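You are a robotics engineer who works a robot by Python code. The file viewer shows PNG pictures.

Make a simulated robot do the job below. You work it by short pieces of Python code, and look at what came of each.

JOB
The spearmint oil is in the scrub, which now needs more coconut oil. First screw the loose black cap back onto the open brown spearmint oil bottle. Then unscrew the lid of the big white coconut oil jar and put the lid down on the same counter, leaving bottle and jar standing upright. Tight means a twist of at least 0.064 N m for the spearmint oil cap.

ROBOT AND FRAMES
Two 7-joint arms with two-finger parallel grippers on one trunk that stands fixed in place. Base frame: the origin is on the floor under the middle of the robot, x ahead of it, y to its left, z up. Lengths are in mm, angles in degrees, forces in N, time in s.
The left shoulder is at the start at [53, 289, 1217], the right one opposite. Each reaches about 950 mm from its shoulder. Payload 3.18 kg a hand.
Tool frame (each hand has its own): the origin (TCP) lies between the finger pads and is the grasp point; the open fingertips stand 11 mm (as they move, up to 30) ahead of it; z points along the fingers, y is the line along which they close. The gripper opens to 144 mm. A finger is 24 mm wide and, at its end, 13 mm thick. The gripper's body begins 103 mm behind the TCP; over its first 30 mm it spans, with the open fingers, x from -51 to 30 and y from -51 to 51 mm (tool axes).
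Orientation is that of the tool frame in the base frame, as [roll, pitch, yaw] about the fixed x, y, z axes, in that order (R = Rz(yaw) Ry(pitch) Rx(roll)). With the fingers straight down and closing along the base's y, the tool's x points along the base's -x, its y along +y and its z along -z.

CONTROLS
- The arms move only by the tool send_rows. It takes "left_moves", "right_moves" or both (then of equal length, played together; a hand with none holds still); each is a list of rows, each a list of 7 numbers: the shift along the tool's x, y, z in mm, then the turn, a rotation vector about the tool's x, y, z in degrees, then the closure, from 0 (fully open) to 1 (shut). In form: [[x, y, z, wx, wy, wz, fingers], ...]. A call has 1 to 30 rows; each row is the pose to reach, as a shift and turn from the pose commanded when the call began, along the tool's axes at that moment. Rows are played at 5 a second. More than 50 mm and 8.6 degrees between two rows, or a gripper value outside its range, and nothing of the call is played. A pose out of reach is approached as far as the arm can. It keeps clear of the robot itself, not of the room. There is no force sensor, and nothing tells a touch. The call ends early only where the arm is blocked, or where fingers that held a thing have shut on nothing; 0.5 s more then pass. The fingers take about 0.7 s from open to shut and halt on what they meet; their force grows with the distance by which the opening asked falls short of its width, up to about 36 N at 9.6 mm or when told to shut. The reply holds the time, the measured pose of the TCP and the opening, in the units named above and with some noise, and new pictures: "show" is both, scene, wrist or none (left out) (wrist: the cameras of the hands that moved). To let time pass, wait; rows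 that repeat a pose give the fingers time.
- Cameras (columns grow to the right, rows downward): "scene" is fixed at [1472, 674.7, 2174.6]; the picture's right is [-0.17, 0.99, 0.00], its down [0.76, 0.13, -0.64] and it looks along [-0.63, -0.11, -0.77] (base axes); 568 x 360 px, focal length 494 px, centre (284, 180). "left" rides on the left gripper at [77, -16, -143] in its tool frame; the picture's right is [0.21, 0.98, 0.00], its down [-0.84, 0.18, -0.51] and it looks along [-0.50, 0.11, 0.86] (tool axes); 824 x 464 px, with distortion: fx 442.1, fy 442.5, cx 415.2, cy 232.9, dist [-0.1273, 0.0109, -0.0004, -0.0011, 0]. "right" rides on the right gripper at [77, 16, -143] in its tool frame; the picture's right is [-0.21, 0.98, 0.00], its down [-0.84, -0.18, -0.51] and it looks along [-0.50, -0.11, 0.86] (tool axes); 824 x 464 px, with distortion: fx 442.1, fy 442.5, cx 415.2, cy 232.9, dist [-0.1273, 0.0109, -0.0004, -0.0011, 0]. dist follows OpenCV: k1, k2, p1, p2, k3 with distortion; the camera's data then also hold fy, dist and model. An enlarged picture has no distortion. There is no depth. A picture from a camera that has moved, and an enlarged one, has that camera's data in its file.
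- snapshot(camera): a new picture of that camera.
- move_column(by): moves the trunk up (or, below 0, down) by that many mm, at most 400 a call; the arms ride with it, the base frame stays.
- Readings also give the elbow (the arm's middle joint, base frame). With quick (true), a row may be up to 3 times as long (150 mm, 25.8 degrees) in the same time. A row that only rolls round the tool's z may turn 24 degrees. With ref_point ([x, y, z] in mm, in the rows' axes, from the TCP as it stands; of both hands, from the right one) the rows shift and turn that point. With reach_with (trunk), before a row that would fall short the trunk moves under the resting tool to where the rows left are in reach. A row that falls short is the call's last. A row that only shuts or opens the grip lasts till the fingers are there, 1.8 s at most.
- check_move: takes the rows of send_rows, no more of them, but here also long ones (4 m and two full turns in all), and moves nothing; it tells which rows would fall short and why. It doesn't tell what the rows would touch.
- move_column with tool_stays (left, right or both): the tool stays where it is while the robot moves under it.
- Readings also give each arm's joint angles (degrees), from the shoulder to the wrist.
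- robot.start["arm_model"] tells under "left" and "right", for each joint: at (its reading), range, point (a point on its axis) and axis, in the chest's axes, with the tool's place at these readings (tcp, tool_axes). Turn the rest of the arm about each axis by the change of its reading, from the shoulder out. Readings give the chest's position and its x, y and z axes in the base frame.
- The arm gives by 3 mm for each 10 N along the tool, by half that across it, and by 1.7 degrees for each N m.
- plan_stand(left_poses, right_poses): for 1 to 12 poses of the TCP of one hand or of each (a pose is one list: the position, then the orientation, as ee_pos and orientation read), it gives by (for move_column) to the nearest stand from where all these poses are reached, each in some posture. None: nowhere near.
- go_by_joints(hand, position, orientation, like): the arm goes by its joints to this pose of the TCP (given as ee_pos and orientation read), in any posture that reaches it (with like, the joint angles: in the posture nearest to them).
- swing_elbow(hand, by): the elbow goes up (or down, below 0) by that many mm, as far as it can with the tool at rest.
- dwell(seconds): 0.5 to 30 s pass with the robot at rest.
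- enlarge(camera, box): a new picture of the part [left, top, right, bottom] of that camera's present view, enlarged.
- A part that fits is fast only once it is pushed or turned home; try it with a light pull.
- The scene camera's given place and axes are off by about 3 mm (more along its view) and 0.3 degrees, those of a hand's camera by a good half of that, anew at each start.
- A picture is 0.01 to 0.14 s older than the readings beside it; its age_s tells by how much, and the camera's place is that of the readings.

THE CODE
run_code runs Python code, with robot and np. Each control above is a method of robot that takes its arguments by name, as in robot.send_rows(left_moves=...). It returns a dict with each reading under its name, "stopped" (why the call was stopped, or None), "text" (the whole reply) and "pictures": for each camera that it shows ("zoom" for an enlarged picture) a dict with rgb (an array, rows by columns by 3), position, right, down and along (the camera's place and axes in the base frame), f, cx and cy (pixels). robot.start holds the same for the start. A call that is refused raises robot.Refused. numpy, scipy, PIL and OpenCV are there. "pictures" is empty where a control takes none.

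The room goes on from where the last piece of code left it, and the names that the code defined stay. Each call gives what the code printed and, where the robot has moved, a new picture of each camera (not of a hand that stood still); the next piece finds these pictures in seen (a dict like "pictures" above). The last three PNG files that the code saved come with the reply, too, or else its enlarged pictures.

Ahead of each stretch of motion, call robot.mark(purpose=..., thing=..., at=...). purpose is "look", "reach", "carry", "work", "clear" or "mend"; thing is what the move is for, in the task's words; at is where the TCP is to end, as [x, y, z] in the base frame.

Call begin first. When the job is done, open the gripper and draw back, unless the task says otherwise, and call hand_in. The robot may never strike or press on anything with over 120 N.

Request:
begin()

```text
The code runs in /workdir/runs/start0.
t: 0.0
left_ee_pos: [400.1, 534.1, 1249.2]
left_orientation: [180.0, 0.0, -179.9]
left_opening: 144.2
left_joint angles: [-3.7, 114.9, 28.7, 97.2, -113.7, 138.3, 146.6]
left_elbow: [95.1, 612.7, 1381.4]
right_ee_pos: [415.3, 57.0, 1175.0]
right_orientation: [180.0, 0.0, -179.9]
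right_opening: 143.5
right_joint angles: [123.0, 2.9, -92.4, 89.1, -93.1, 109.5, -129.7]
right_elbow: [361.8, -275.4, 1408.7]
trunk travel left (down, up): [-296.0, 73.0]
chest position: [33.2, -0.5, 1217.8]
chest axes: [[0.9999, 0.0004, -0.0142], [-0.0004, 1.0, 0.0], [0.0142, 0.0, 0.9999]]
at 0 s; pictures: scene, right, left
```

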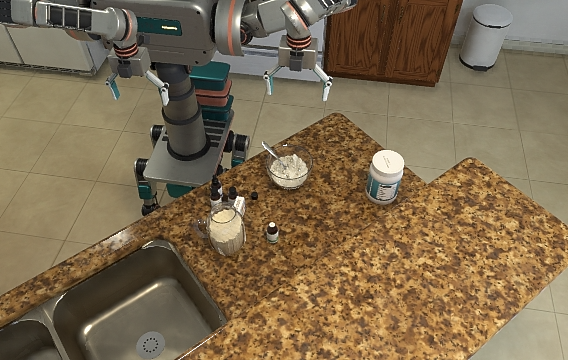

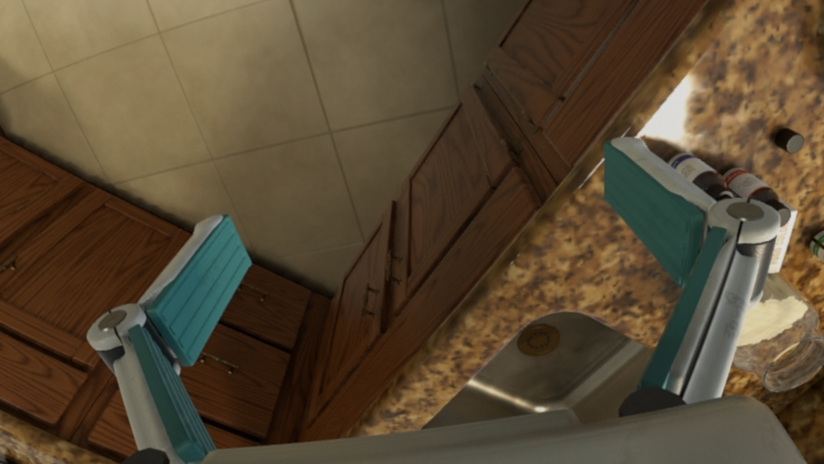

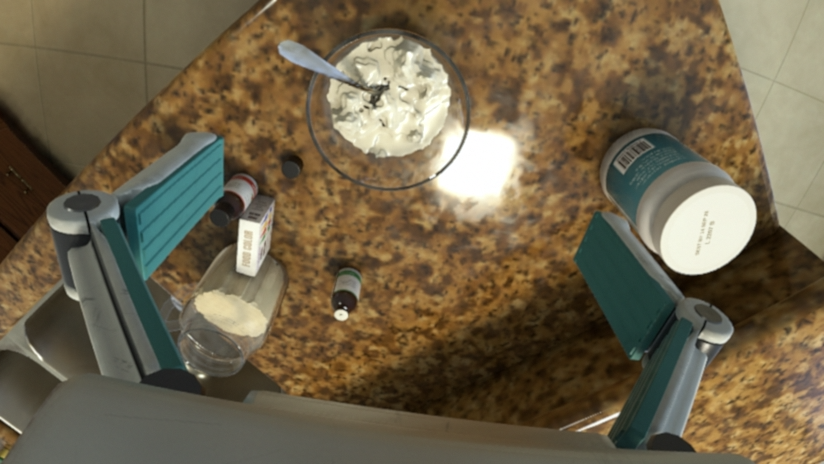

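```python
print(robot.start.keys())
for k,v in robot.start.items():
    if k not in('pictures','text'): print(k,v)
for c,p in robot.start['pictures'].items():
    print(c,{k:v for k,v in p.items() if k!='rgb'})
z1=robot.enlarge(camera='scene',box=[190,160,310,260])
z2=robot.enlarge(camera='left',box=[200,130,420,340])
z3=robot.enlarge(camera='scene',box=[330,130,450,220])
print(z1['text']); print({k:v for k,v in z1['pictures']['zoom'].items() if k!='rgb'})
```

```text
dict_keys(['stopped', 'text', 't', 'left_ee_pos', 'left_orientation', 'left_opening', 'left_joint angles', 'left_elbow', 'right_ee_pos', 'right_orientation', 'right_opening', 'right_joint angles', 'right_elbow', 'trunk travel left (down, up)', 'chest position', 'chest axes', 'pictures', 'arm_model'])
stopped None
t 0.0
left_ee_pos [400.1, 534.1, 1249.2]
left_orientation [180.0, 0.0, -179.9]
left_opening 144.2
left_joint angles [-3.7, 114.9, 28.7, 97.2, -113.7, 138.3, 146.6]
left_elbow [95.1, 612.7, 1381.4]
right_ee_pos [415.3, 57.0, 1175.0]
right_orientation [180.0, 0.0, -179.9]
right_opening 143.5
right_joint angles [123.0, 2.9, -92.4, 89.1, -93.1, 109.5, -129.7]
right_elbow [361.8, -275.4, 1408.7]
trunk travel left (down, up) [-296.0, 73.0]
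chest position [33.2, -0.5, 1217.8]
chest axes [[0.9999, 0.0004, -0.0142], [-0.0004, 1.0, 0.0], [0.0142, 0.0, 0.9999]]
arm_model {'left': {'at': [-3.75, 114.87, 28.74, 97.16, -113.69, 138.34, 146.56], 'range': [[-66.0, 170.0], [-23.0, 147.0], [-147.0, 147.0], [2.0, 144.0], [-164.0, 164.0], [-164.0, 164.0], [-172.0, 172.0]], 'point': [[20.0, 215.6, 0.0], [20.0, 288.6, 0.0], [23.0, 387.7, 45.8], [58.3, 612.5, 164.6], [158.7, 606.1, 213.8], [362.7, 534.5, 287.5], [363.5, 534.5, 232.5]], 'axis': [[0.0, -1.0, 0.0], [0.9979, 0.0, -0.0654], [-0.0275, -0.9073, -0.4196], [0.4278, 0.3687, -0.8252], [-0.893, 0.3137, -0.3228], [-0.4846, 0.7225, 0.4932], [-0.0142, 0.0003, 0.9999]], 'slides': [False, False, False, False, False, False, False], 'tcp': [366.2, 534.4, 36.5], 'tool_axes': [[-0.9999, -0.0006, -0.0141], [-0.0006, 1.0, -0.0003], [0.0142, -0.0003, -0.9999]]}, 'right': {'at': [123.04, 2.89, -92.37, 89.14, -93.1, 109.48, -129.74], 'range': [[-66.0, 170.0], [-23.0, 147.0], [-147.0, 147.0], [2.0, 144.0], [-164.0, 164.0], [-164.0, 164.0], [-172.0, 172.0]], 'point': [[20.0, -215.6, 0.0], [20.0, -288.6, 0.0], [111.4, -294.1, 59.5], [326.8, -275.7, 198.0], [361.3, -170.5, 215.1], [378.9, 57.3, 215.3], [379.7, 57.3, 160.3]], 'axis': [[0.0, -1.0, 0.0], [0.5451, 0.0, -0.8383], [0.8373, -0.0503, 0.5444], [-0.5429, 0.0413, 0.8388], [0.0773, 0.997, 0.001], [-0.659, 0.5532, -0.5096], [0.0142, 0.0, -0.9999]], 'slides': [False, False, False, False, False, False, False], 'tcp': [382.5, 57.3, -35.7], 'tool_axes': [[-0.9999, -0.0006, -0.0142], [-0.0006, 1.0, 0.0], [0.0142, 0.0, -0.9999]]}}
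scene {'position': array([1472. ,  674.7, 2174.6]), 'right': array([-0.1675,  0.9859,  0.    ]), 'down': array([ 0.7609,  0.1293, -0.6359]), 'along': array([-0.6269, -0.1065, -0.7718]), 'f': 494.5, 'cx': 284.0, 'cy': 180.0, 'age_s': 0.083}
right {'position': array([ 339.5,   73.4, 1317.8]), 'right': array([ 2.09e-01,  9.78e-01, -6.00e-04]), 'down': array([ 0.8437, -0.1799,  0.5057]), 'along': array([ 0.4945, -0.1061, -0.8626]), 'f': 442.1, 'cx': 415.2, 'cy': 232.9, 'fy': 442.5, 'dist': array([-0.1273,  0.0109, -0.0004, -0.0011,  0.    ]), 'model': 'radial', 'age_s': 0.04}
left {'position': array([ 323.4,  517.8, 1392. ]), 'right': array([-2.104e-01,  9.776e-01, -1.000e-04]), 'down': array([0.8422, 0.1814, 0.5078]), 'along': array([ 0.4964,  0.1069, -0.8615]), 'f': 442.1, 'cx': 415.2, 'cy': 232.9, 'fy': 442.5, 'dist': array([-0.1273,  0.0109, -0.0004, -0.0011,  0.    ]), 'model': 'radial', 'age_s': 0.026}
3.60 times; it has an f, cx and cy of its own
{'position': array([1472. ,  674.7, 2174.6]), 'right': array([-0.1675,  0.9859,  0.    ]), 'down': array([ 0.7609,  0.1293, -0.6359]), 'along': array([-0.6269, -0.1065, -0.7718]), 'f': 1780.4, 'cx': 406.4, 'cy': 72.0, 'age_s': 0.083}
at 0 s; pictures: 002_zoom.png, 003_zoom.png, 004_zoom.png
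```

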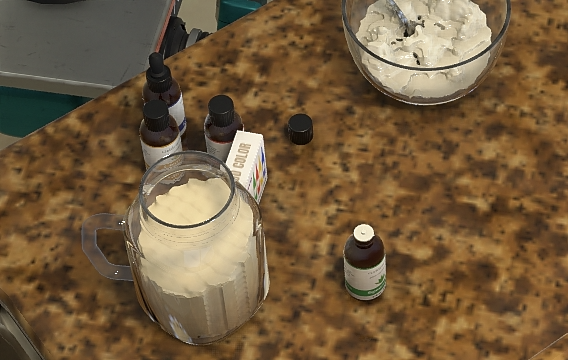

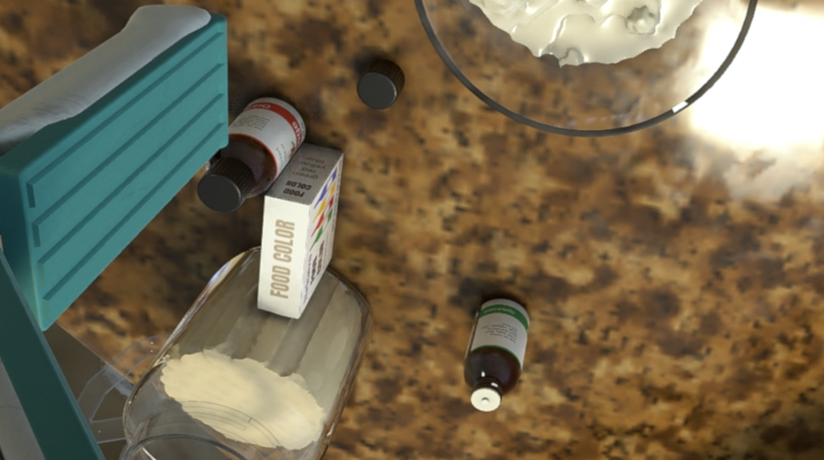

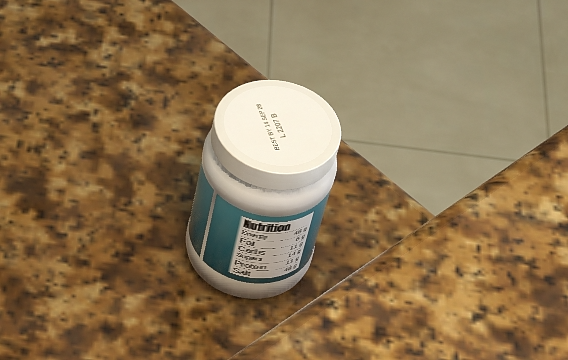

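```python
import cv2
from PIL import Image
from scipy.spatial.transform import Rotation as Rot
def ray(p,u,v):
    if 'dist' in p and p.get('dist') is not None:
        K=np.array([[p['f'],0,p['cx']],[0,p.get('fy',p['f']),p['cy']],[0,0,1]])
        x,y=cv2.undistortPointsIter(np.array([[[u,v]]],float),K,np.array(p['dist']),None,None,(3,100,1e-9))[0,0]
    else:
        x=(u-p['cx'])/p['f'];y=(v-p['cy'])/p['f']
    d=np.array(p['along'])+x*np.array(p['right'])+y*np.array(p['down'])
    return np.array(p['position'],float),d/np.linalg.norm(d)
def proj(p,P):
    P=np.atleast_2d(P)-np.array(p['position'])
    x=P@p['right'];y=P@p['down'];z=P@p['along']
    if 'dist' in p and p.get('dist') is not None:
        K=np.array([[p['f'],0,p['cx']],[0,p.get('fy',p['f']),p['cy']],[0,0,1]])
        return cv2.projectPoints(np.c_[x,y,z],np.zeros(3),np.zeros(3),K,np.array(p['dist']))[0][:,0]
    return np.c_[p['cx']+p['f']*x/z,p['cy']+p['f']*y/z]
def tri(*rs):
    A=np.zeros((3,3));b=np.zeros(3)
    for o,d in rs:
        M=np.eye(3)-np.outer(d,d);A+=M;b+=M@o
    P=np.linalg.solve(A,b)
    return P,[round(float(np.linalg.norm(np.cross(P-o,d))),2) for o,d in rs]
def onz(r,z):
    o,d=r;return o+d*(z-o[2])/d[2]
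def zoom(cam,box):
    return robot.enlarge(camera=cam,box=box)['pictures']['zoom']
np.set_printoptions(precision=2,suppress=True)
S=robot.start['pictures']
sb=zoom('scene',[225,185,320,245])
lb=zoom('left',[277,255,415,332])
lc=zoom('left',[223,128,361,205])
```

```text
at 0 s; pictures: 005_zoom.png, 006_zoom.png, 007_zoom.png
```

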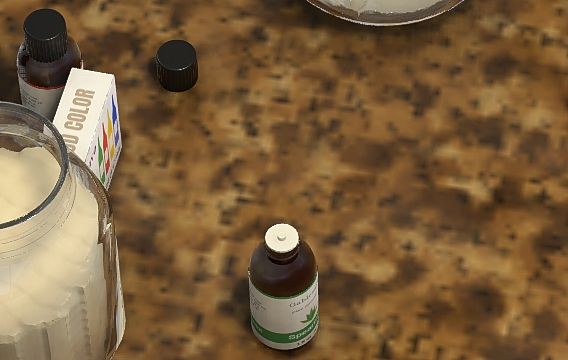

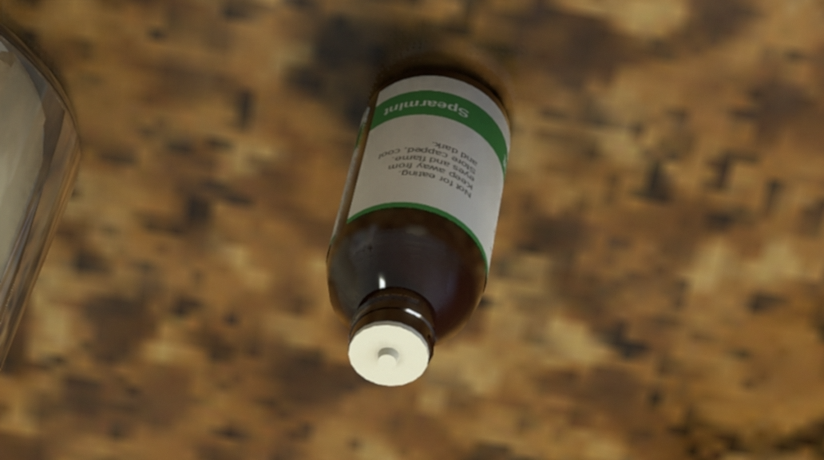

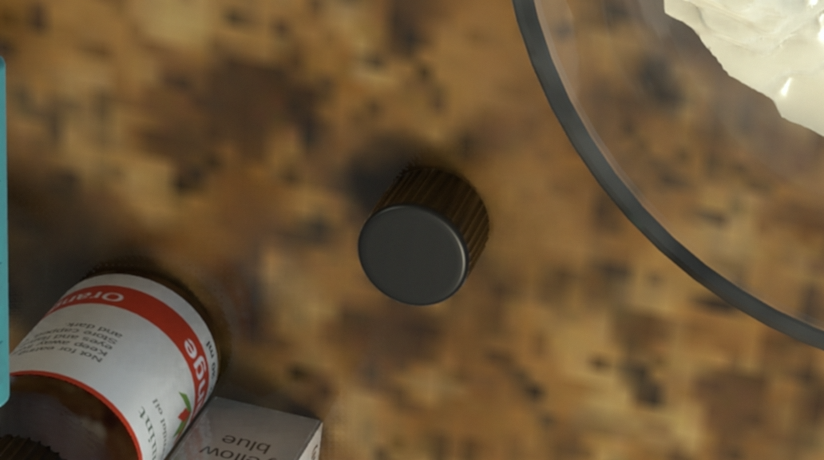

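```python
rc=zoom('right',[686,100,824,177])
sj=zoom('scene',[338,145,433,207])
lj=zoom('left',[560,110,824,290])
```

```text
at 0 s; pictures: 008_zoom.png, 009_zoom.png, 010_zoom.png
```

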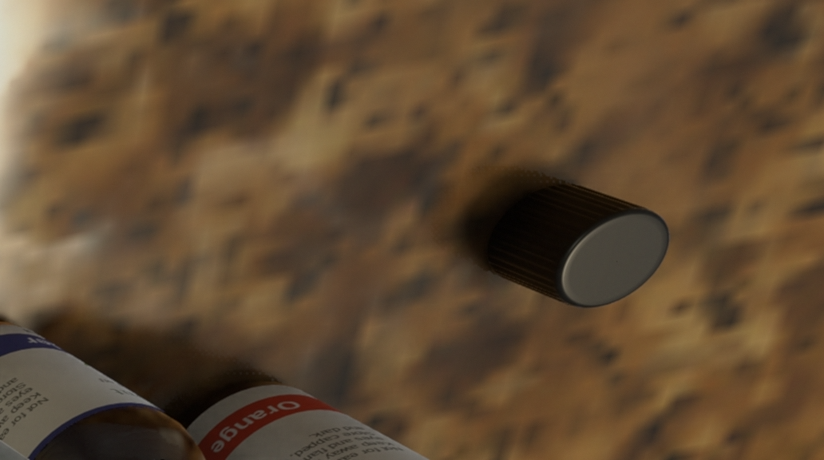

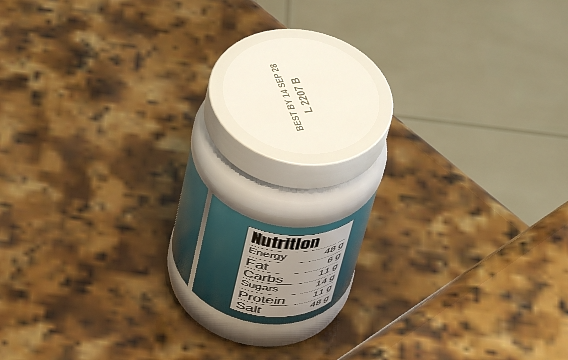

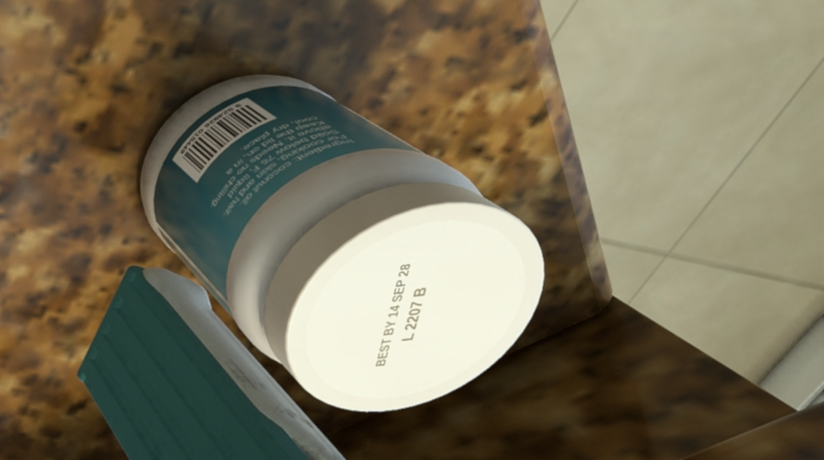

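```python
print('cap',tri(ray(sb,177,54),ray(lc,412,255),ray(rc,615,260)))
print('cap lr',tri(ray(lc,412,255),ray(rc,615,260)))
print('bottle top',tri(ray(sb,282,238),ray(lb,389,354)))
print('jar lid',tri(ray(sj,301,97),ray(lj,414,306)))
print('jar text B',tri(ray(sj,295,81),ray(lj,421,293)),tri(ray(sj,308,110),ray(lj,407,338)))
# counter height by plane sweep
def warp(p,z,x0,x1,y0,y1,res=1.0):
    xs=np.arange(x0,x1,res);ys=np.arange(y0,y1,res)
    X,Y=np.meshgrid(xs,ys,indexing='ij')
    uv=proj(p,np.c_[X.ravel(),Y.ravel(),np.full(X.size,z)]).astype(np.float32)
    return cv2.remap(p['rgb'],uv[:,0].reshape(X.shape),uv[:,1].reshape(X.shape),cv2.INTER_LINEAR)
sw=zoom('scene',[250,140,410,250])
def ncc(a,b):
    a=cv2.GaussianBlur(a.astype(float).mean(2),(0,0),1.2);b=cv2.GaussianBlur(b.astype(float).mean(2),(0,0),1.2)
    a=a-cv2.GaussianBlur(a,(0,0),8);b=b-cv2.GaussianBlur(b,(0,0),8)
    return (a*b).sum()/np.sqrt((a*a).sum()*(b*b).sum())
r=[(round(ncc(warp(sw,z,560,660,570,700),warp(S['left'],z,560,660,570,700)),3),z) for z in range(850,960,1)]
print(sorted(r)[-5:])
```

```text
cap (array([537.02, 421.16, 935.37]), [0.41, 1.01, 0.86])
cap lr (array([536.49, 420.89, 936.26]), [0.82, 0.82])
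bottle top (array([682.44, 505.73, 992.92]), [0.23, 0.23])
jar lid (array([ 450.45,  818.09, 1067.42]), [0.0, 0.0])
jar text B (array([ 443.29,  814.13, 1071.1 ]), [0.06, 0.06]) (array([ 462.54,  821.03, 1070.91]), [0.57, 0.57])
[(np.float64(0.662), 913), (np.float64(0.678), 917), (np.float64(0.784), 914), (np.float64(0.796), 916), (np.float64(0.835), 915)]
at 0 s; pictures: 011_zoom.png
```

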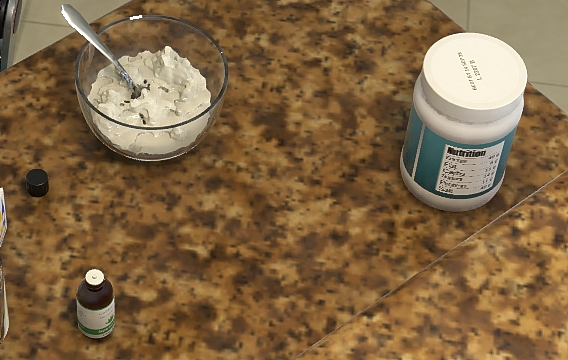

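```python
sw2=zoom('scene',[170,100,500,320])
L=S['left']
# bar edge: line in scene; points in left
for z in (1040,1060,1070,1080,1100):
    print(z,[onz(ray(sw,*uv),z) for uv in [(568,170),(296,358)]],onz(ray(lj,612,297),z),onz(ray(S['scene'],468,157),z),onz(ray(L,590,421),z))
def grid(p,z,name,x0=200,x1=1000,y0=150,y1=1100):
    im=warp(p,z,x0,x1,y0,y1).copy()
    for x in range((x0//100+1)*100,x1,100):
        cv2.line(im,(0,x-x0),(y1-y0,x-x0),(0,255,255),1);cv2.putText(im,str(x),(2,x-x0-2),0,0.45,(0,255,255),1)
    for y in range((y0//100+1)*100,y1,100):
        cv2.line(im,(y-y0,0),(y-y0,x1-x0),(0,255,255),1);cv2.putText(im,str(y),(y-y0+2,12),0,0.45,(0,255,255),1)
    Image.fromarray(im).save(name)
grid(sw2,915,'g1.png');grid(L,915,'g2.png');grid(sw2,1070,'g3.png')
```

```text
1040 [array([ 530.08,  907.19, 1040.  ]), array([ 764.44,  688.71, 1040.  ])] [ 439.86  921.85 1040.  ] [ 364.31 1063.49 1040.  ] [ 758.5   847.04 1040.  ]
1060 [array([ 546.68,  903.09, 1060.  ]), array([ 776.92,  688.46, 1060.  ])] [ 433.25  898.89 1060.  ] [ 383.84 1056.63 1060.  ] [ 733.78  828.34 1060.  ]
1070 [array([ 554.99,  901.04, 1070.  ]), array([ 783.15,  688.34, 1070.  ])] [ 429.94  887.41 1070.  ] [ 393.6  1053.21 1070.  ] [ 721.42  818.98 1070.  ]
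1080 [array([ 563.29,  898.99, 1080.  ]), array([ 789.39,  688.21, 1080.  ])] [ 426.63  875.94 1080.  ] [ 403.37 1049.78 1080.  ] [ 709.06  809.63 1080.  ]
1100 [array([ 579.89,  894.9 , 1100.  ]), array([ 801.86,  687.97, 1100.  ])] [ 420.01  852.98 1100.  ] [ 422.89 1042.93 1100.  ] [ 684.33  790.92 1100.  ]
at 0 s; pictures: g1.png, g2.png, g3.png
```

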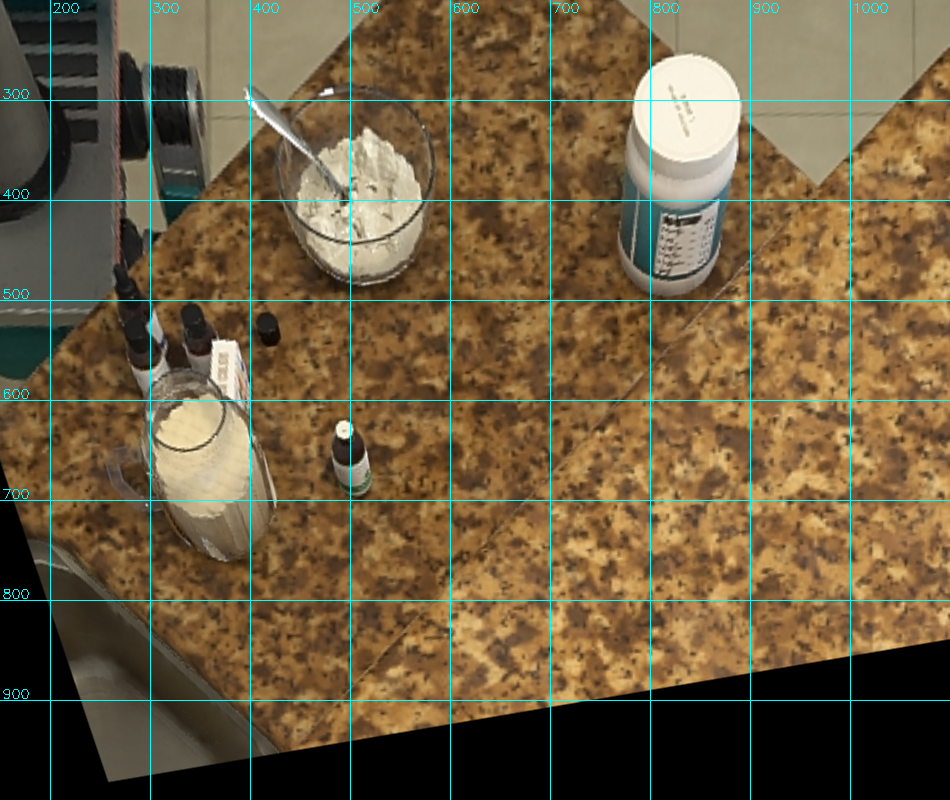

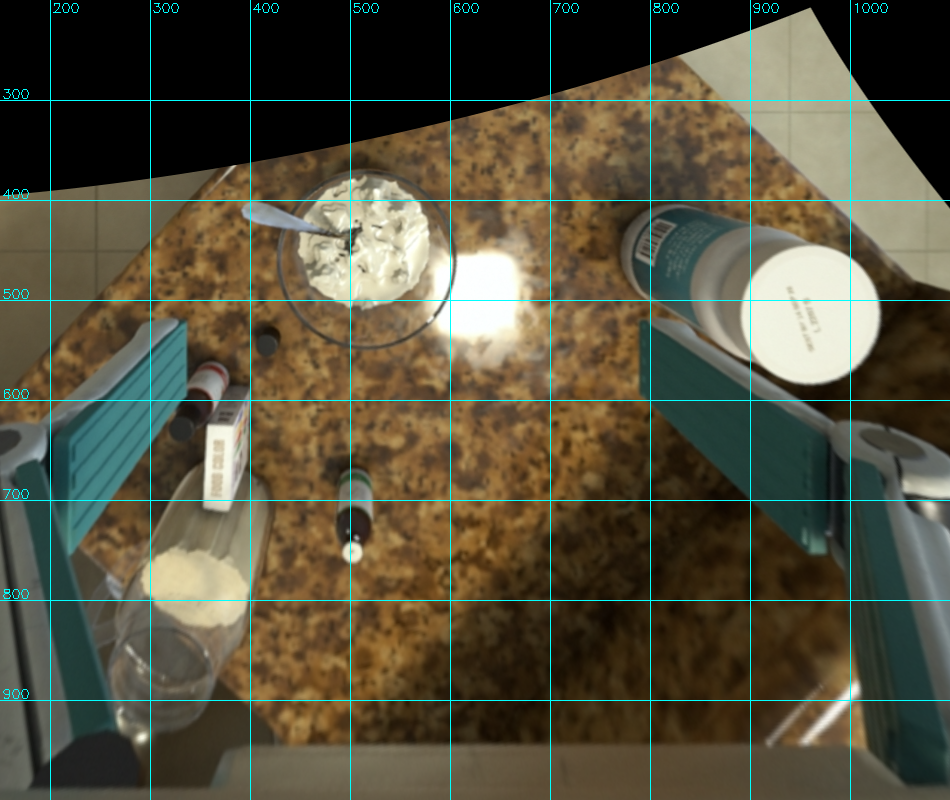

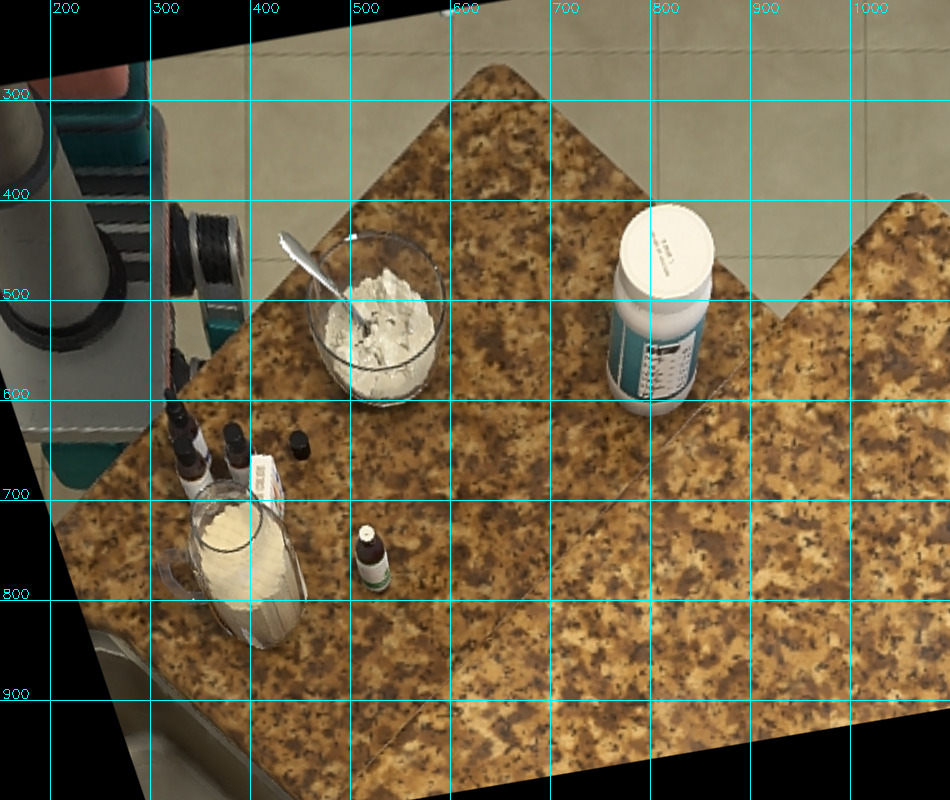

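```python
def Rtool(az,tilt,roll=0):
    # az: horizontal heading of fingers (deg), tilt: angle below horizontal (90 = straight down); camera (tool +x) on top / behind
    a=np.radians(az);t=np.radians(tilt)
    z=np.array([np.cos(a)*np.cos(t),np.sin(a)*np.cos(t),-np.sin(t)])
    x=np.array([np.cos(a)*np.sin(t),np.sin(a)*np.sin(t),np.cos(t)])
    y=np.cross(z,x)
    return np.c_[x,y,z]@Rot.from_euler('z',roll,degrees=True).as_matrix()
def rpy(R): return list(Rot.from_matrix(R).as_euler('xyz',degrees=True))
def Rof(o): return Rot.from_euler('xyz',o,degrees=True).as_matrix()
def pose(p,R): return [float(v) for v in list(p)+rpy(R)]
print(Rof([180,0,-179.9]))
for name,p,R in [('cap top',[537,421,930],Rtool(55,90)),('cap 60',[537,421,930],Rtool(55,60)),('cap 45',[537,421,930],Rtool(55,45)),
   ('bottle 45',[682,506,950],Rtool(52,45)),('bottle 30',[682,506,950],Rtool(52,30)),('bottle 10',[682,506,950],Rtool(52,10)),
   ('free top',[650,200,940],Rtool(40,90)),('free top lid',[650,200,1060],Rtool(40,90)),('free 30',[650,200,950],Rtool(40,30)),('jar',[450,818,990],Rtool(70,10)),('mid',[580,580,990],Rtool(60,20)),('corner',[300,630,990],Rtool(75,15))]:
    try:
        r=robot.plan_stand(right_poses=[pose(p,R)]);print(name,r['text'])
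    except Exception as e: print(name,e)
sw3=zoom('scene',[90,160,290,300])
grid(sw3,915,'g1.png',400,1000,-100,550)
grid(S['right'],915,'g2.png',400,1000,-100,550)
```

```text
[[-1. -0. -0.]
 [-0.  1.  0.]
 [ 0.  0. -1.]]
cap top by: None
cap 60 by: None
cap 45 by: None
bottle 45 by: None
bottle 30 by: None
bottle 10 by: None
free top by: None
free top lid by: None
free 30 by: -100.0
jar by: None
mid by: None
corner by: None
at 0 s; pictures: scene, g1.png, g2.png
```

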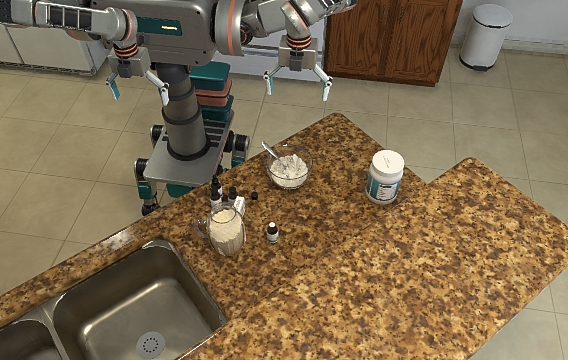

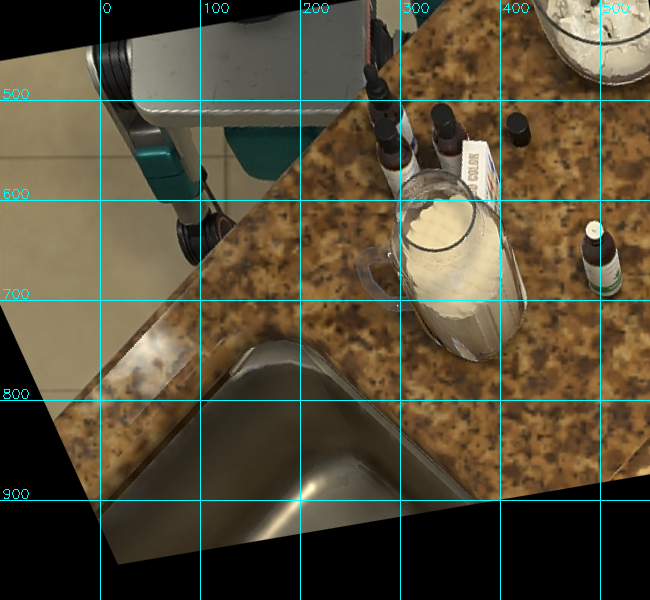

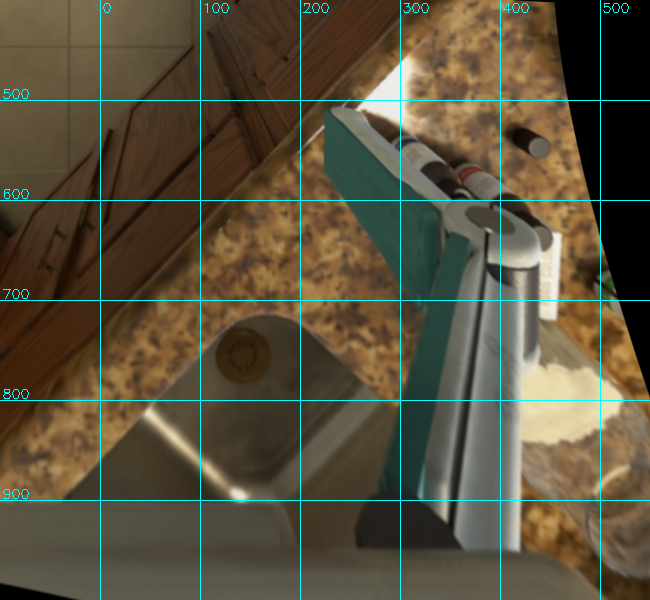

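```python
from scipy.optimize import least_squares
AM=robot.start['arm_model']
st=dict(robot.start)
def chest(): return np.array(st['chest position']),np.array(st['chest axes']).T
def fk(h,q,full=False,ch=None):
    m=AM[h];R=np.eye(3);t=np.zeros(3);pts=[]
    for i in range(7):
        a=np.array(m['axis'][i]);a=a/np.linalg.norm(a);p=np.array(m['point'][i])
        pts.append(R@p+t)
        Ri=Rot.from_rotvec(a*np.radians(q[i]-m['at'][i])).as_matrix()
        t=R@(p-Ri@p)+t;R=R@Ri
    c,C=ch or chest()
    P=c+C@(R@np.array(m['tcp'])+t);Rt=C@R@np.array(m['tool_axes']).T
    if full: return P,Rt,[c+C@p for p in pts]
    return P,Rt
def ik(h,P,R,q0,w=0.02,ch=None,marg=2):
    rg=np.array(AM[h]['range']);q0=np.clip(q0,rg[:,0]+marg+.01,rg[:,1]-marg-.01)
    def f(q):
        p,r=fk(h,q,ch=ch)
        return np.r_[p-P,Rot.from_matrix(r@R.T).as_rotvec()*300,w*(q-q0)]
    s=least_squares(f,q0,bounds=(rg[:,0]+marg,rg[:,1]-marg),max_nfev=60)
    return s.x,np.linalg.norm(s.fun[:6])
for h in('left','right'): print(fk(h,st[h+'_joint angles'],True))
rng=np.random.default_rng(0)
def sols(h,P,R,n=8,ch=None):
    rg=np.array(AM[h]['range']);out=[]
    for i in range(n):
        q,e=ik(h,np.array(P,float),R,np.array(st[h+'_joint angles']) if i==0 else rng.uniform(rg[:,0],rg[:,1]),w=0.005,ch=ch)
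        if e<1: out.append(q);print('  ',i,q.round(0),fk(h,q,True,ch)[2][3].round(0))
    return out
for p,az,t in [([630,205,950],45,20),([630,205,950],60,20),([630,205,950],70,15),([630,205,985],60,15),([600,250,1050],55,10)]:
    print(p,az,t);sols('right',p,Rtool(az,t))
```

```text
(array([ 399.66,  534.1 , 1249.21]), array([[-1., -0.,  0.],
       [-0.,  1.,  0.],
       [-0.,  0., -1.]]), [array([  53.11,  215.11, 1217.52]), array([  53.08,  288.11, 1217.52]), array([  56.66,  387.19, 1263.32]), array([  93.47,  611.94, 1381.74]), array([ 194.56,  605.51, 1429.5 ]), array([ 399.59,  533.87, 1500.24]), array([ 399.64,  533.94, 1445.23])])
(array([ 415.4 ,   56.78, 1176.41]), array([[-1.,  0., -0.],
       [ 0.,  1., -0.],
       [ 0., -0., -1.]]), [array([  53.28, -216.09, 1217.52]), array([  53.31, -289.09, 1217.52]), array([ 145.59, -294.57, 1275.65]), array([ 363.03, -276.13, 1410.91]), array([ 397.85, -170.96, 1427.5 ]), array([ 415.59,   56.83, 1427.44]), array([ 415.56,   56.82, 1372.43])])
[630, 205, 950] 45 20
   1 [ 103.  -11. -137.   86.  162.   47.  127.] [ 403. -197. 1271.]
[630, 205, 950] 60 20
   0 [  84.    6. -111.   81.   -3.  -19.  -75.] [ 415. -296. 1164.]
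   3 [  47.    2.  -59.   81.   51.  -40. -170.] [ 328. -276.  977.]
   4 [  59.    7.  -76.   81. -151.   29.   15.] [ 368. -305. 1033.]
[630, 205, 950] 70 15
   0 [ 74.   9. -98.  74. -36.   2. -69.] [ 400. -313. 1106.]
   3 [ 30. -21. -17.  74.  67. -68. 142.] [ 244. -150.  939.]
   4 [  75.    9.  -99.   74.    0.    1. -104.] [ 402. -312. 1110.]
   5 [ 70.   9. -92.  74. 102.  -6. 151.] [ 393. -315. 1087.]
   6 [ 74.   9. -99.  74. 162.  -2.  95.] [ 401. -313. 1108.]
[630, 205, 985] 60 15
   0 [  81.    8. -104.   84.   -6.  -20.  -77.] [ 412. -312. 1150.]
   3 [  57.    8.  -72.   84. -153.   28.   14.] [ 363. -308. 1024.]
   4 [  66.   10.  -83.   84. -162.   23.   38.] [ 385. -318. 1066.]
   7 [  36.   -7.  -40.   84. -153.   49.  -33.] [ 277. -223.  937.]
[600, 250, 1050] 55 10
   0 [ 79.   4. -96.  90.   6. -37. -83.] [ 411. -283. 1141.]
   5 [  85.    3. -103.   90.  162.   38.   90.] [ 416. -277. 1176.]
   7 [  85.    3. -103.   90.  162.   38.   90.] [ 416. -277. 1176.]
at 0 s; pictures: none, as the robot has not moved
```

```python
Z1=z1['pictures']['zoom'];Z2=z2['pictures']['zoom']
print('orange',tri(ray(Z1,221,104),ray(Z2,219,192)))
print('front',onz(ray(Z1,156,109),996),'dropper',onz(ray(Z1,156,57),1020))
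print('box',tri(ray(Z1,263,135),ray(Z2,311,205)))
print('spoon',tri(ray(sw,66,7),ray(L,280,45)))
print('edge',[onz(ray(S['right'],*uv),915) for uv in [(690,60),(560,200),(400,370)]])
a=zoom('scene',[245,20,365,110]);b=zoom('scene',[80,30,200,115]);c=zoom('right',[560,100,824,400])
for p,az,t in [([635,205,947],60,20),([635,205,947],60,30),([635,205,947],55,25),([635,205,980],60,25)]:
    print(p,az,t);sols('right',p,Rtool(az,t,180),5)
```

```text
orange (array([575.99, 363.46, 996.76]), [0.18, 0.18])
front [589.9  310.66 996.  ] dropper [ 553.44  303.74 1020.  ]
box (array([587.07, 401.09, 976.1 ]), [0.01, 0.01])
spoon (array([ 389.28,  422.16, 1020.42]), [1.1, 1.1])
edge [array([443.6 , 308.92, 915.  ]), array([563.21, 177.53, 915.  ]), array([769.89, -39.06, 915.  ])]
[635, 205, 947] 60 20
   0 [  66.    8.  -85.   80. -154.   23. -150.] [ 385. -308. 1065.]
   1 [ 31. -15. -31.  80.  51. -58. -15.] [ 253. -182.  930.]
   2 [  95.   -1. -128.   80.  140.   25.  -41.] [ 417. -256. 1227.]
   3 [  71.    8.  -93.   80. -162.   20. -133.] [ 397. -309. 1094.]
   4 [  85.    5. -113.   80.  162.   18.  -76.] [ 416. -290. 1171.]
[635, 205, 947] 60 30
   0 [  78.    6.  -96.   79. -140.   28. -150.] [ 409. -294. 1135.]
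   3 [  95.    0. -120.   79. -162.   15.  -97.] [ 418. -263. 1227.]
[635, 205, 947] 55 25
   0 [  71.    6.  -90.   82. -161.   33. -139.] [ 397. -299. 1094.]
   2 [ 73.   6. -93.  82.  34. -32.  62.] [ 401. -298. 1106.]
   4 [  72.    6.  -92.   82. -162.   32. -136.] [ 400. -299. 1101.]
[635, 205, 980] 60 25
   0 [  76.    8.  -92.   82. -146.   28. -148.] [ 406. -307. 1125.]
   2 [  48.   -2.  -52.   82. -154.   54.  163.] [ 333. -254.  985.]
   3 [ 101.   -1. -126.   82.  -10.  -17.  133.] [ 414. -257. 1265.]
   4 [  90.    5. -110.   82. -162.   19. -109.] [ 418. -293. 1200.]
at 0 s; pictures: 027_zoom.png, 028_zoom.png, 029_zoom.png
```

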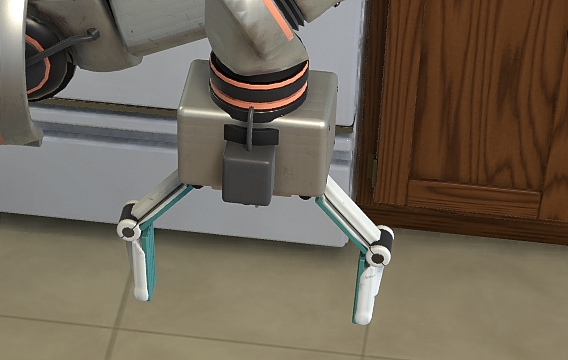

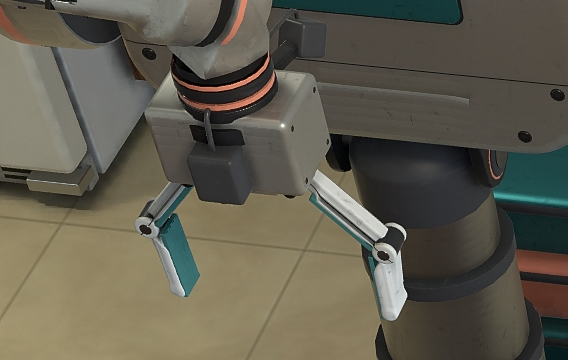

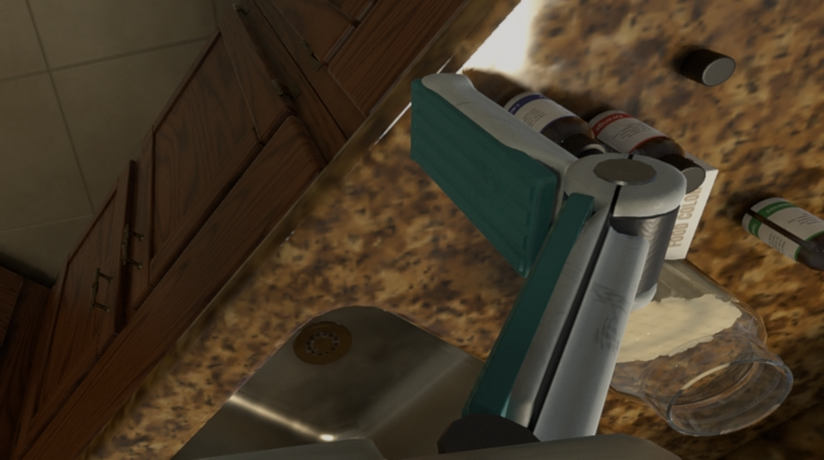

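```python
def circ(c,z,r,n=90):
    a=np.linspace(0,2*np.pi,n);return np.c_[c[0]+r*np.cos(a),c[1]+r*np.sin(a),np.full(n,z)]
def over(p,curves,name=None,sc=1,col=(255,0,255)):
    im=cv2.resize(p['rgb'],None,fx=sc,fy=sc,interpolation=cv2.INTER_CUBIC)
    for c in curves:
        uv=(proj(p,c)+.5)*sc-.5
        cv2.polylines(im,[(uv*16).astype(np.int32)],False,col,1,cv2.LINE_AA,4)
    if name: Image.fromarray(im).save(name)
    return im
B0=np.array([682.4,505.7]);C0=np.array([536.8,421.0]);J0=np.array([451.5,817.5])
bp=[circ(B0,z,r) for z,r in [(915,16),(966,16),(978,8.3),(993,8.3)]]
jp=[circ(J0,z,r) for z,r in [(915,50),(1035,51),(1051,47),(1071,47)]]
Image.fromarray(np.hstack([over(lb,bp,sc=2)[:900,500:1200],over(sb,bp,sc=6)[1260:2160,1350:2050]])).save('a.png')
Image.fromarray(np.hstack([over(lj,jp,sc=1.5)[:690,150:900],over(sj,jp,sc=2)[20:710,280:850]])).save('b.png')

cmd={h:[np.array(st[h+'_ee_pos']),Rof(st[h+'_orientation']),0.0] for h in('left','right')}
def clo(w): return float(np.clip(1-w/144.,0,1))
from scipy.ndimage import gaussian_filter1d
def dense(h,wps,blend=25,v=42,w=7.8,wr=21):
    # wps: list of (pos,R,closure) (None keeps); returns finely sampled path with rounded corners and its duration in rows
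    P,R,g=cmd[h];Ps=[P];Qs=[Rot.from_matrix(R).as_quat()];G=[g]
    for p,r,c in wps:
        p=P if p is None else np.array(p,float);r=R if r is None else r;c=g if c is None else c
        rv=Rot.from_matrix(R.T@r).as_rotvec()
        n=int(max(np.linalg.norm(p-P),np.degrees(np.linalg.norm(rv))*v/w,abs(c-g)*100,2))
        for s in np.linspace(0,1,n+1)[1:]:
            Ps.append(P+(p-P)*s);q=Rot.from_matrix(R@Rot.from_rotvec(rv*s).as_matrix()).as_quat()
            Qs.append(q if q@Qs[-1]>0 else -q);G.append(g+(c-g)*s)
        P,R,g=p,r,c
    X=np.c_[np.array(Ps),np.array(Qs),G];k=int(blend*2)
    X=np.r_[[X[0]]*k,X,[X[-1]]*k] if k else X
    if k: X=gaussian_filter1d(X,blend,axis=0,mode='nearest',truncate=2)
    return X,len(X)/v
def torows(h,X):
    P,R,g=cmd[h]
    return [[float(a) for a in np.r_[R.T@(x[:3]-P),Rot.from_matrix(R.T@Rot.from_quat(x[3:7]).as_matrix()).as_rotvec(degrees=True),np.clip(x[7],0,1)]] for x in X]
def plan(left=None,right=None,n=None,**kw):
    D={h:dense(h,w,**kw) for h,w in(('left',left),('right',right)) if w}
    n=max(n or 1,int(np.ceil(max(d[1] for d in D.values()))))
    return {h+'_moves':torows(h,d[0][np.round(np.linspace(0,len(d[0])-1,n+1)[1:]).astype(int)]) for h,d in D.items()}
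def run(rows,show='none',**kw):
    r=robot.send_rows(show=show,**rows,**kw)
    for k,v in rows.items():
        h=k.split('_')[0];P,R,g=cmd[h];x=np.array(v[-1])
        cmd[h]=[P+R@x[:3],R@Rot.from_rotvec(x[3:6],degrees=True).as_matrix(),x[6]]
    st.update({k:v for k,v in r.items() if k!='pictures'})
    print(r['text']);print('stopped',r['stopped'],'cmd',{h:(cmd[h][0],np.array(rpy(cmd[h][1]))) for h in cmd})
    return r
H=np.array([637.,203.])
RR=Rtool(60,22,180)
rows=plan(left=[([B0[0]-10,B0[1],1130],Rtool(180,90),clo(50)),([*B0,1060],None,None)],right=[(np.r_[H,950]-RR[:,2]*110+[0,0,10],RR,clo(75))])
print(len(rows['left_moves']));r=robot.check_move(**rows);print({k:v for k,v in r.items()})
```

```text
14
{'stopped': None, 'text': 'every row is in reach', 'every row is in reach': '', 'pictures': {}}
at 0 s; pictures: scene, a.png, b.png
```

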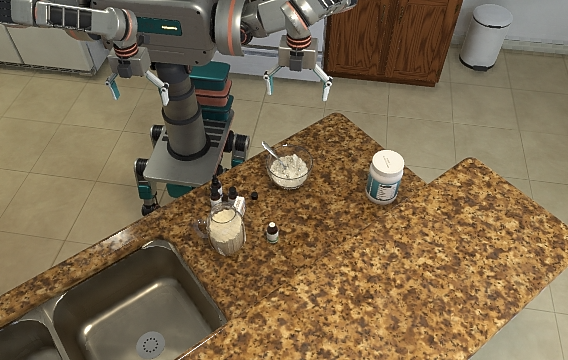

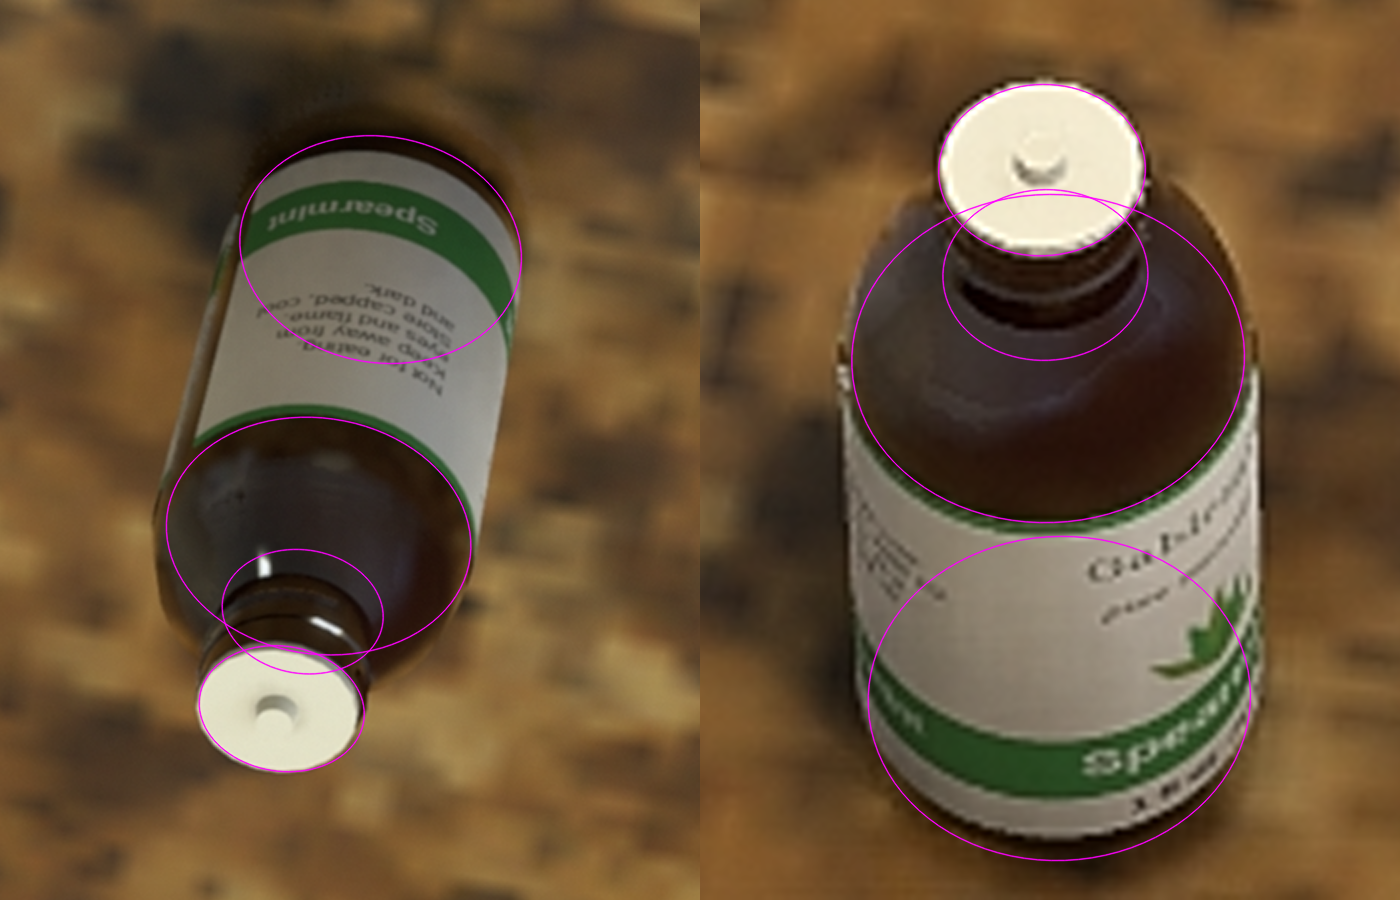

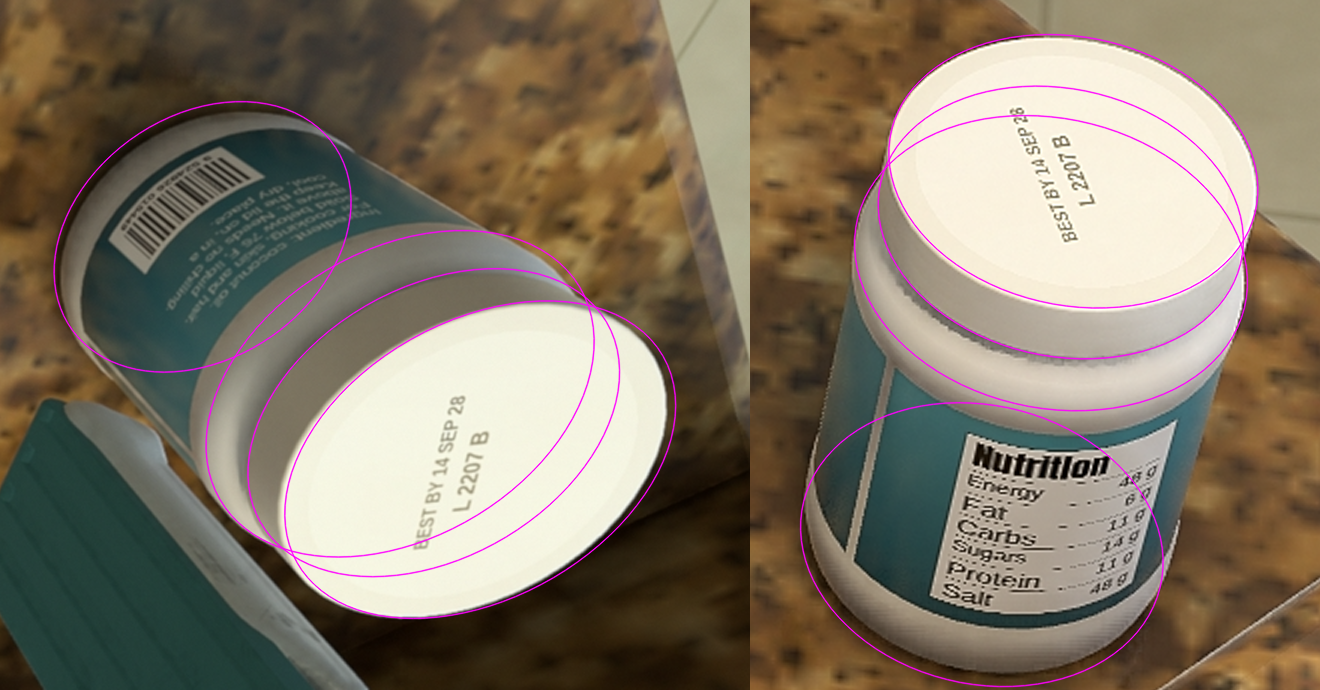

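```python
robot.mark(purpose='reach',thing='spearmint oil bottle',at=[682,506,1060])
r=run(rows,'both')
lb2=zoom('left',[300,120,530,300])
```

```text
t: 3.5
left_ee_pos: [682.9, 506.7, 1057.5]
left_orientation: [180.0, 0.0, 180.0]
left_opening: 50.2
left_joint angles: [-67.1, 143.9, 51.1, 43.9, -92.3, 104.3, 147.9]
left_elbow: [344.9, 483.1, 1312.8]
right_ee_pos: [586.6, 113.2, 1002.3]
right_orientation: [179.7, 68.1, -120.3]
right_opening: 75.5
right_joint angles: [79.7, 24.5, -96.1, 104.5, -162.8, 29.1, -128.9]
right_elbow: [390.5, -412.2, 1148.9]
left joints allow a turn about the tool's z of: [320.0, -20.0]
right joints allow a turn about the tool's z of: [360.0, -40.0]
trunk travel left (down, up): [-296.0, 73.0]
chest position: [33.2, -0.6, 1218.1]
chest axes: [[0.9999, 0.0, -0.014], [0.0, 1.0, 0.0], [0.014, 0.0, 0.9999]]
stopped None cmd {'left': (array([ 682.4,  505.7, 1060. ]), array([180.,   0., 180.])), 'right': (array([ 586.  ,  114.67, 1001.21]), array([ 180.,   68., -120.]))}
at 3 s; pictures: scene, right, left, 033_zoom.png
```

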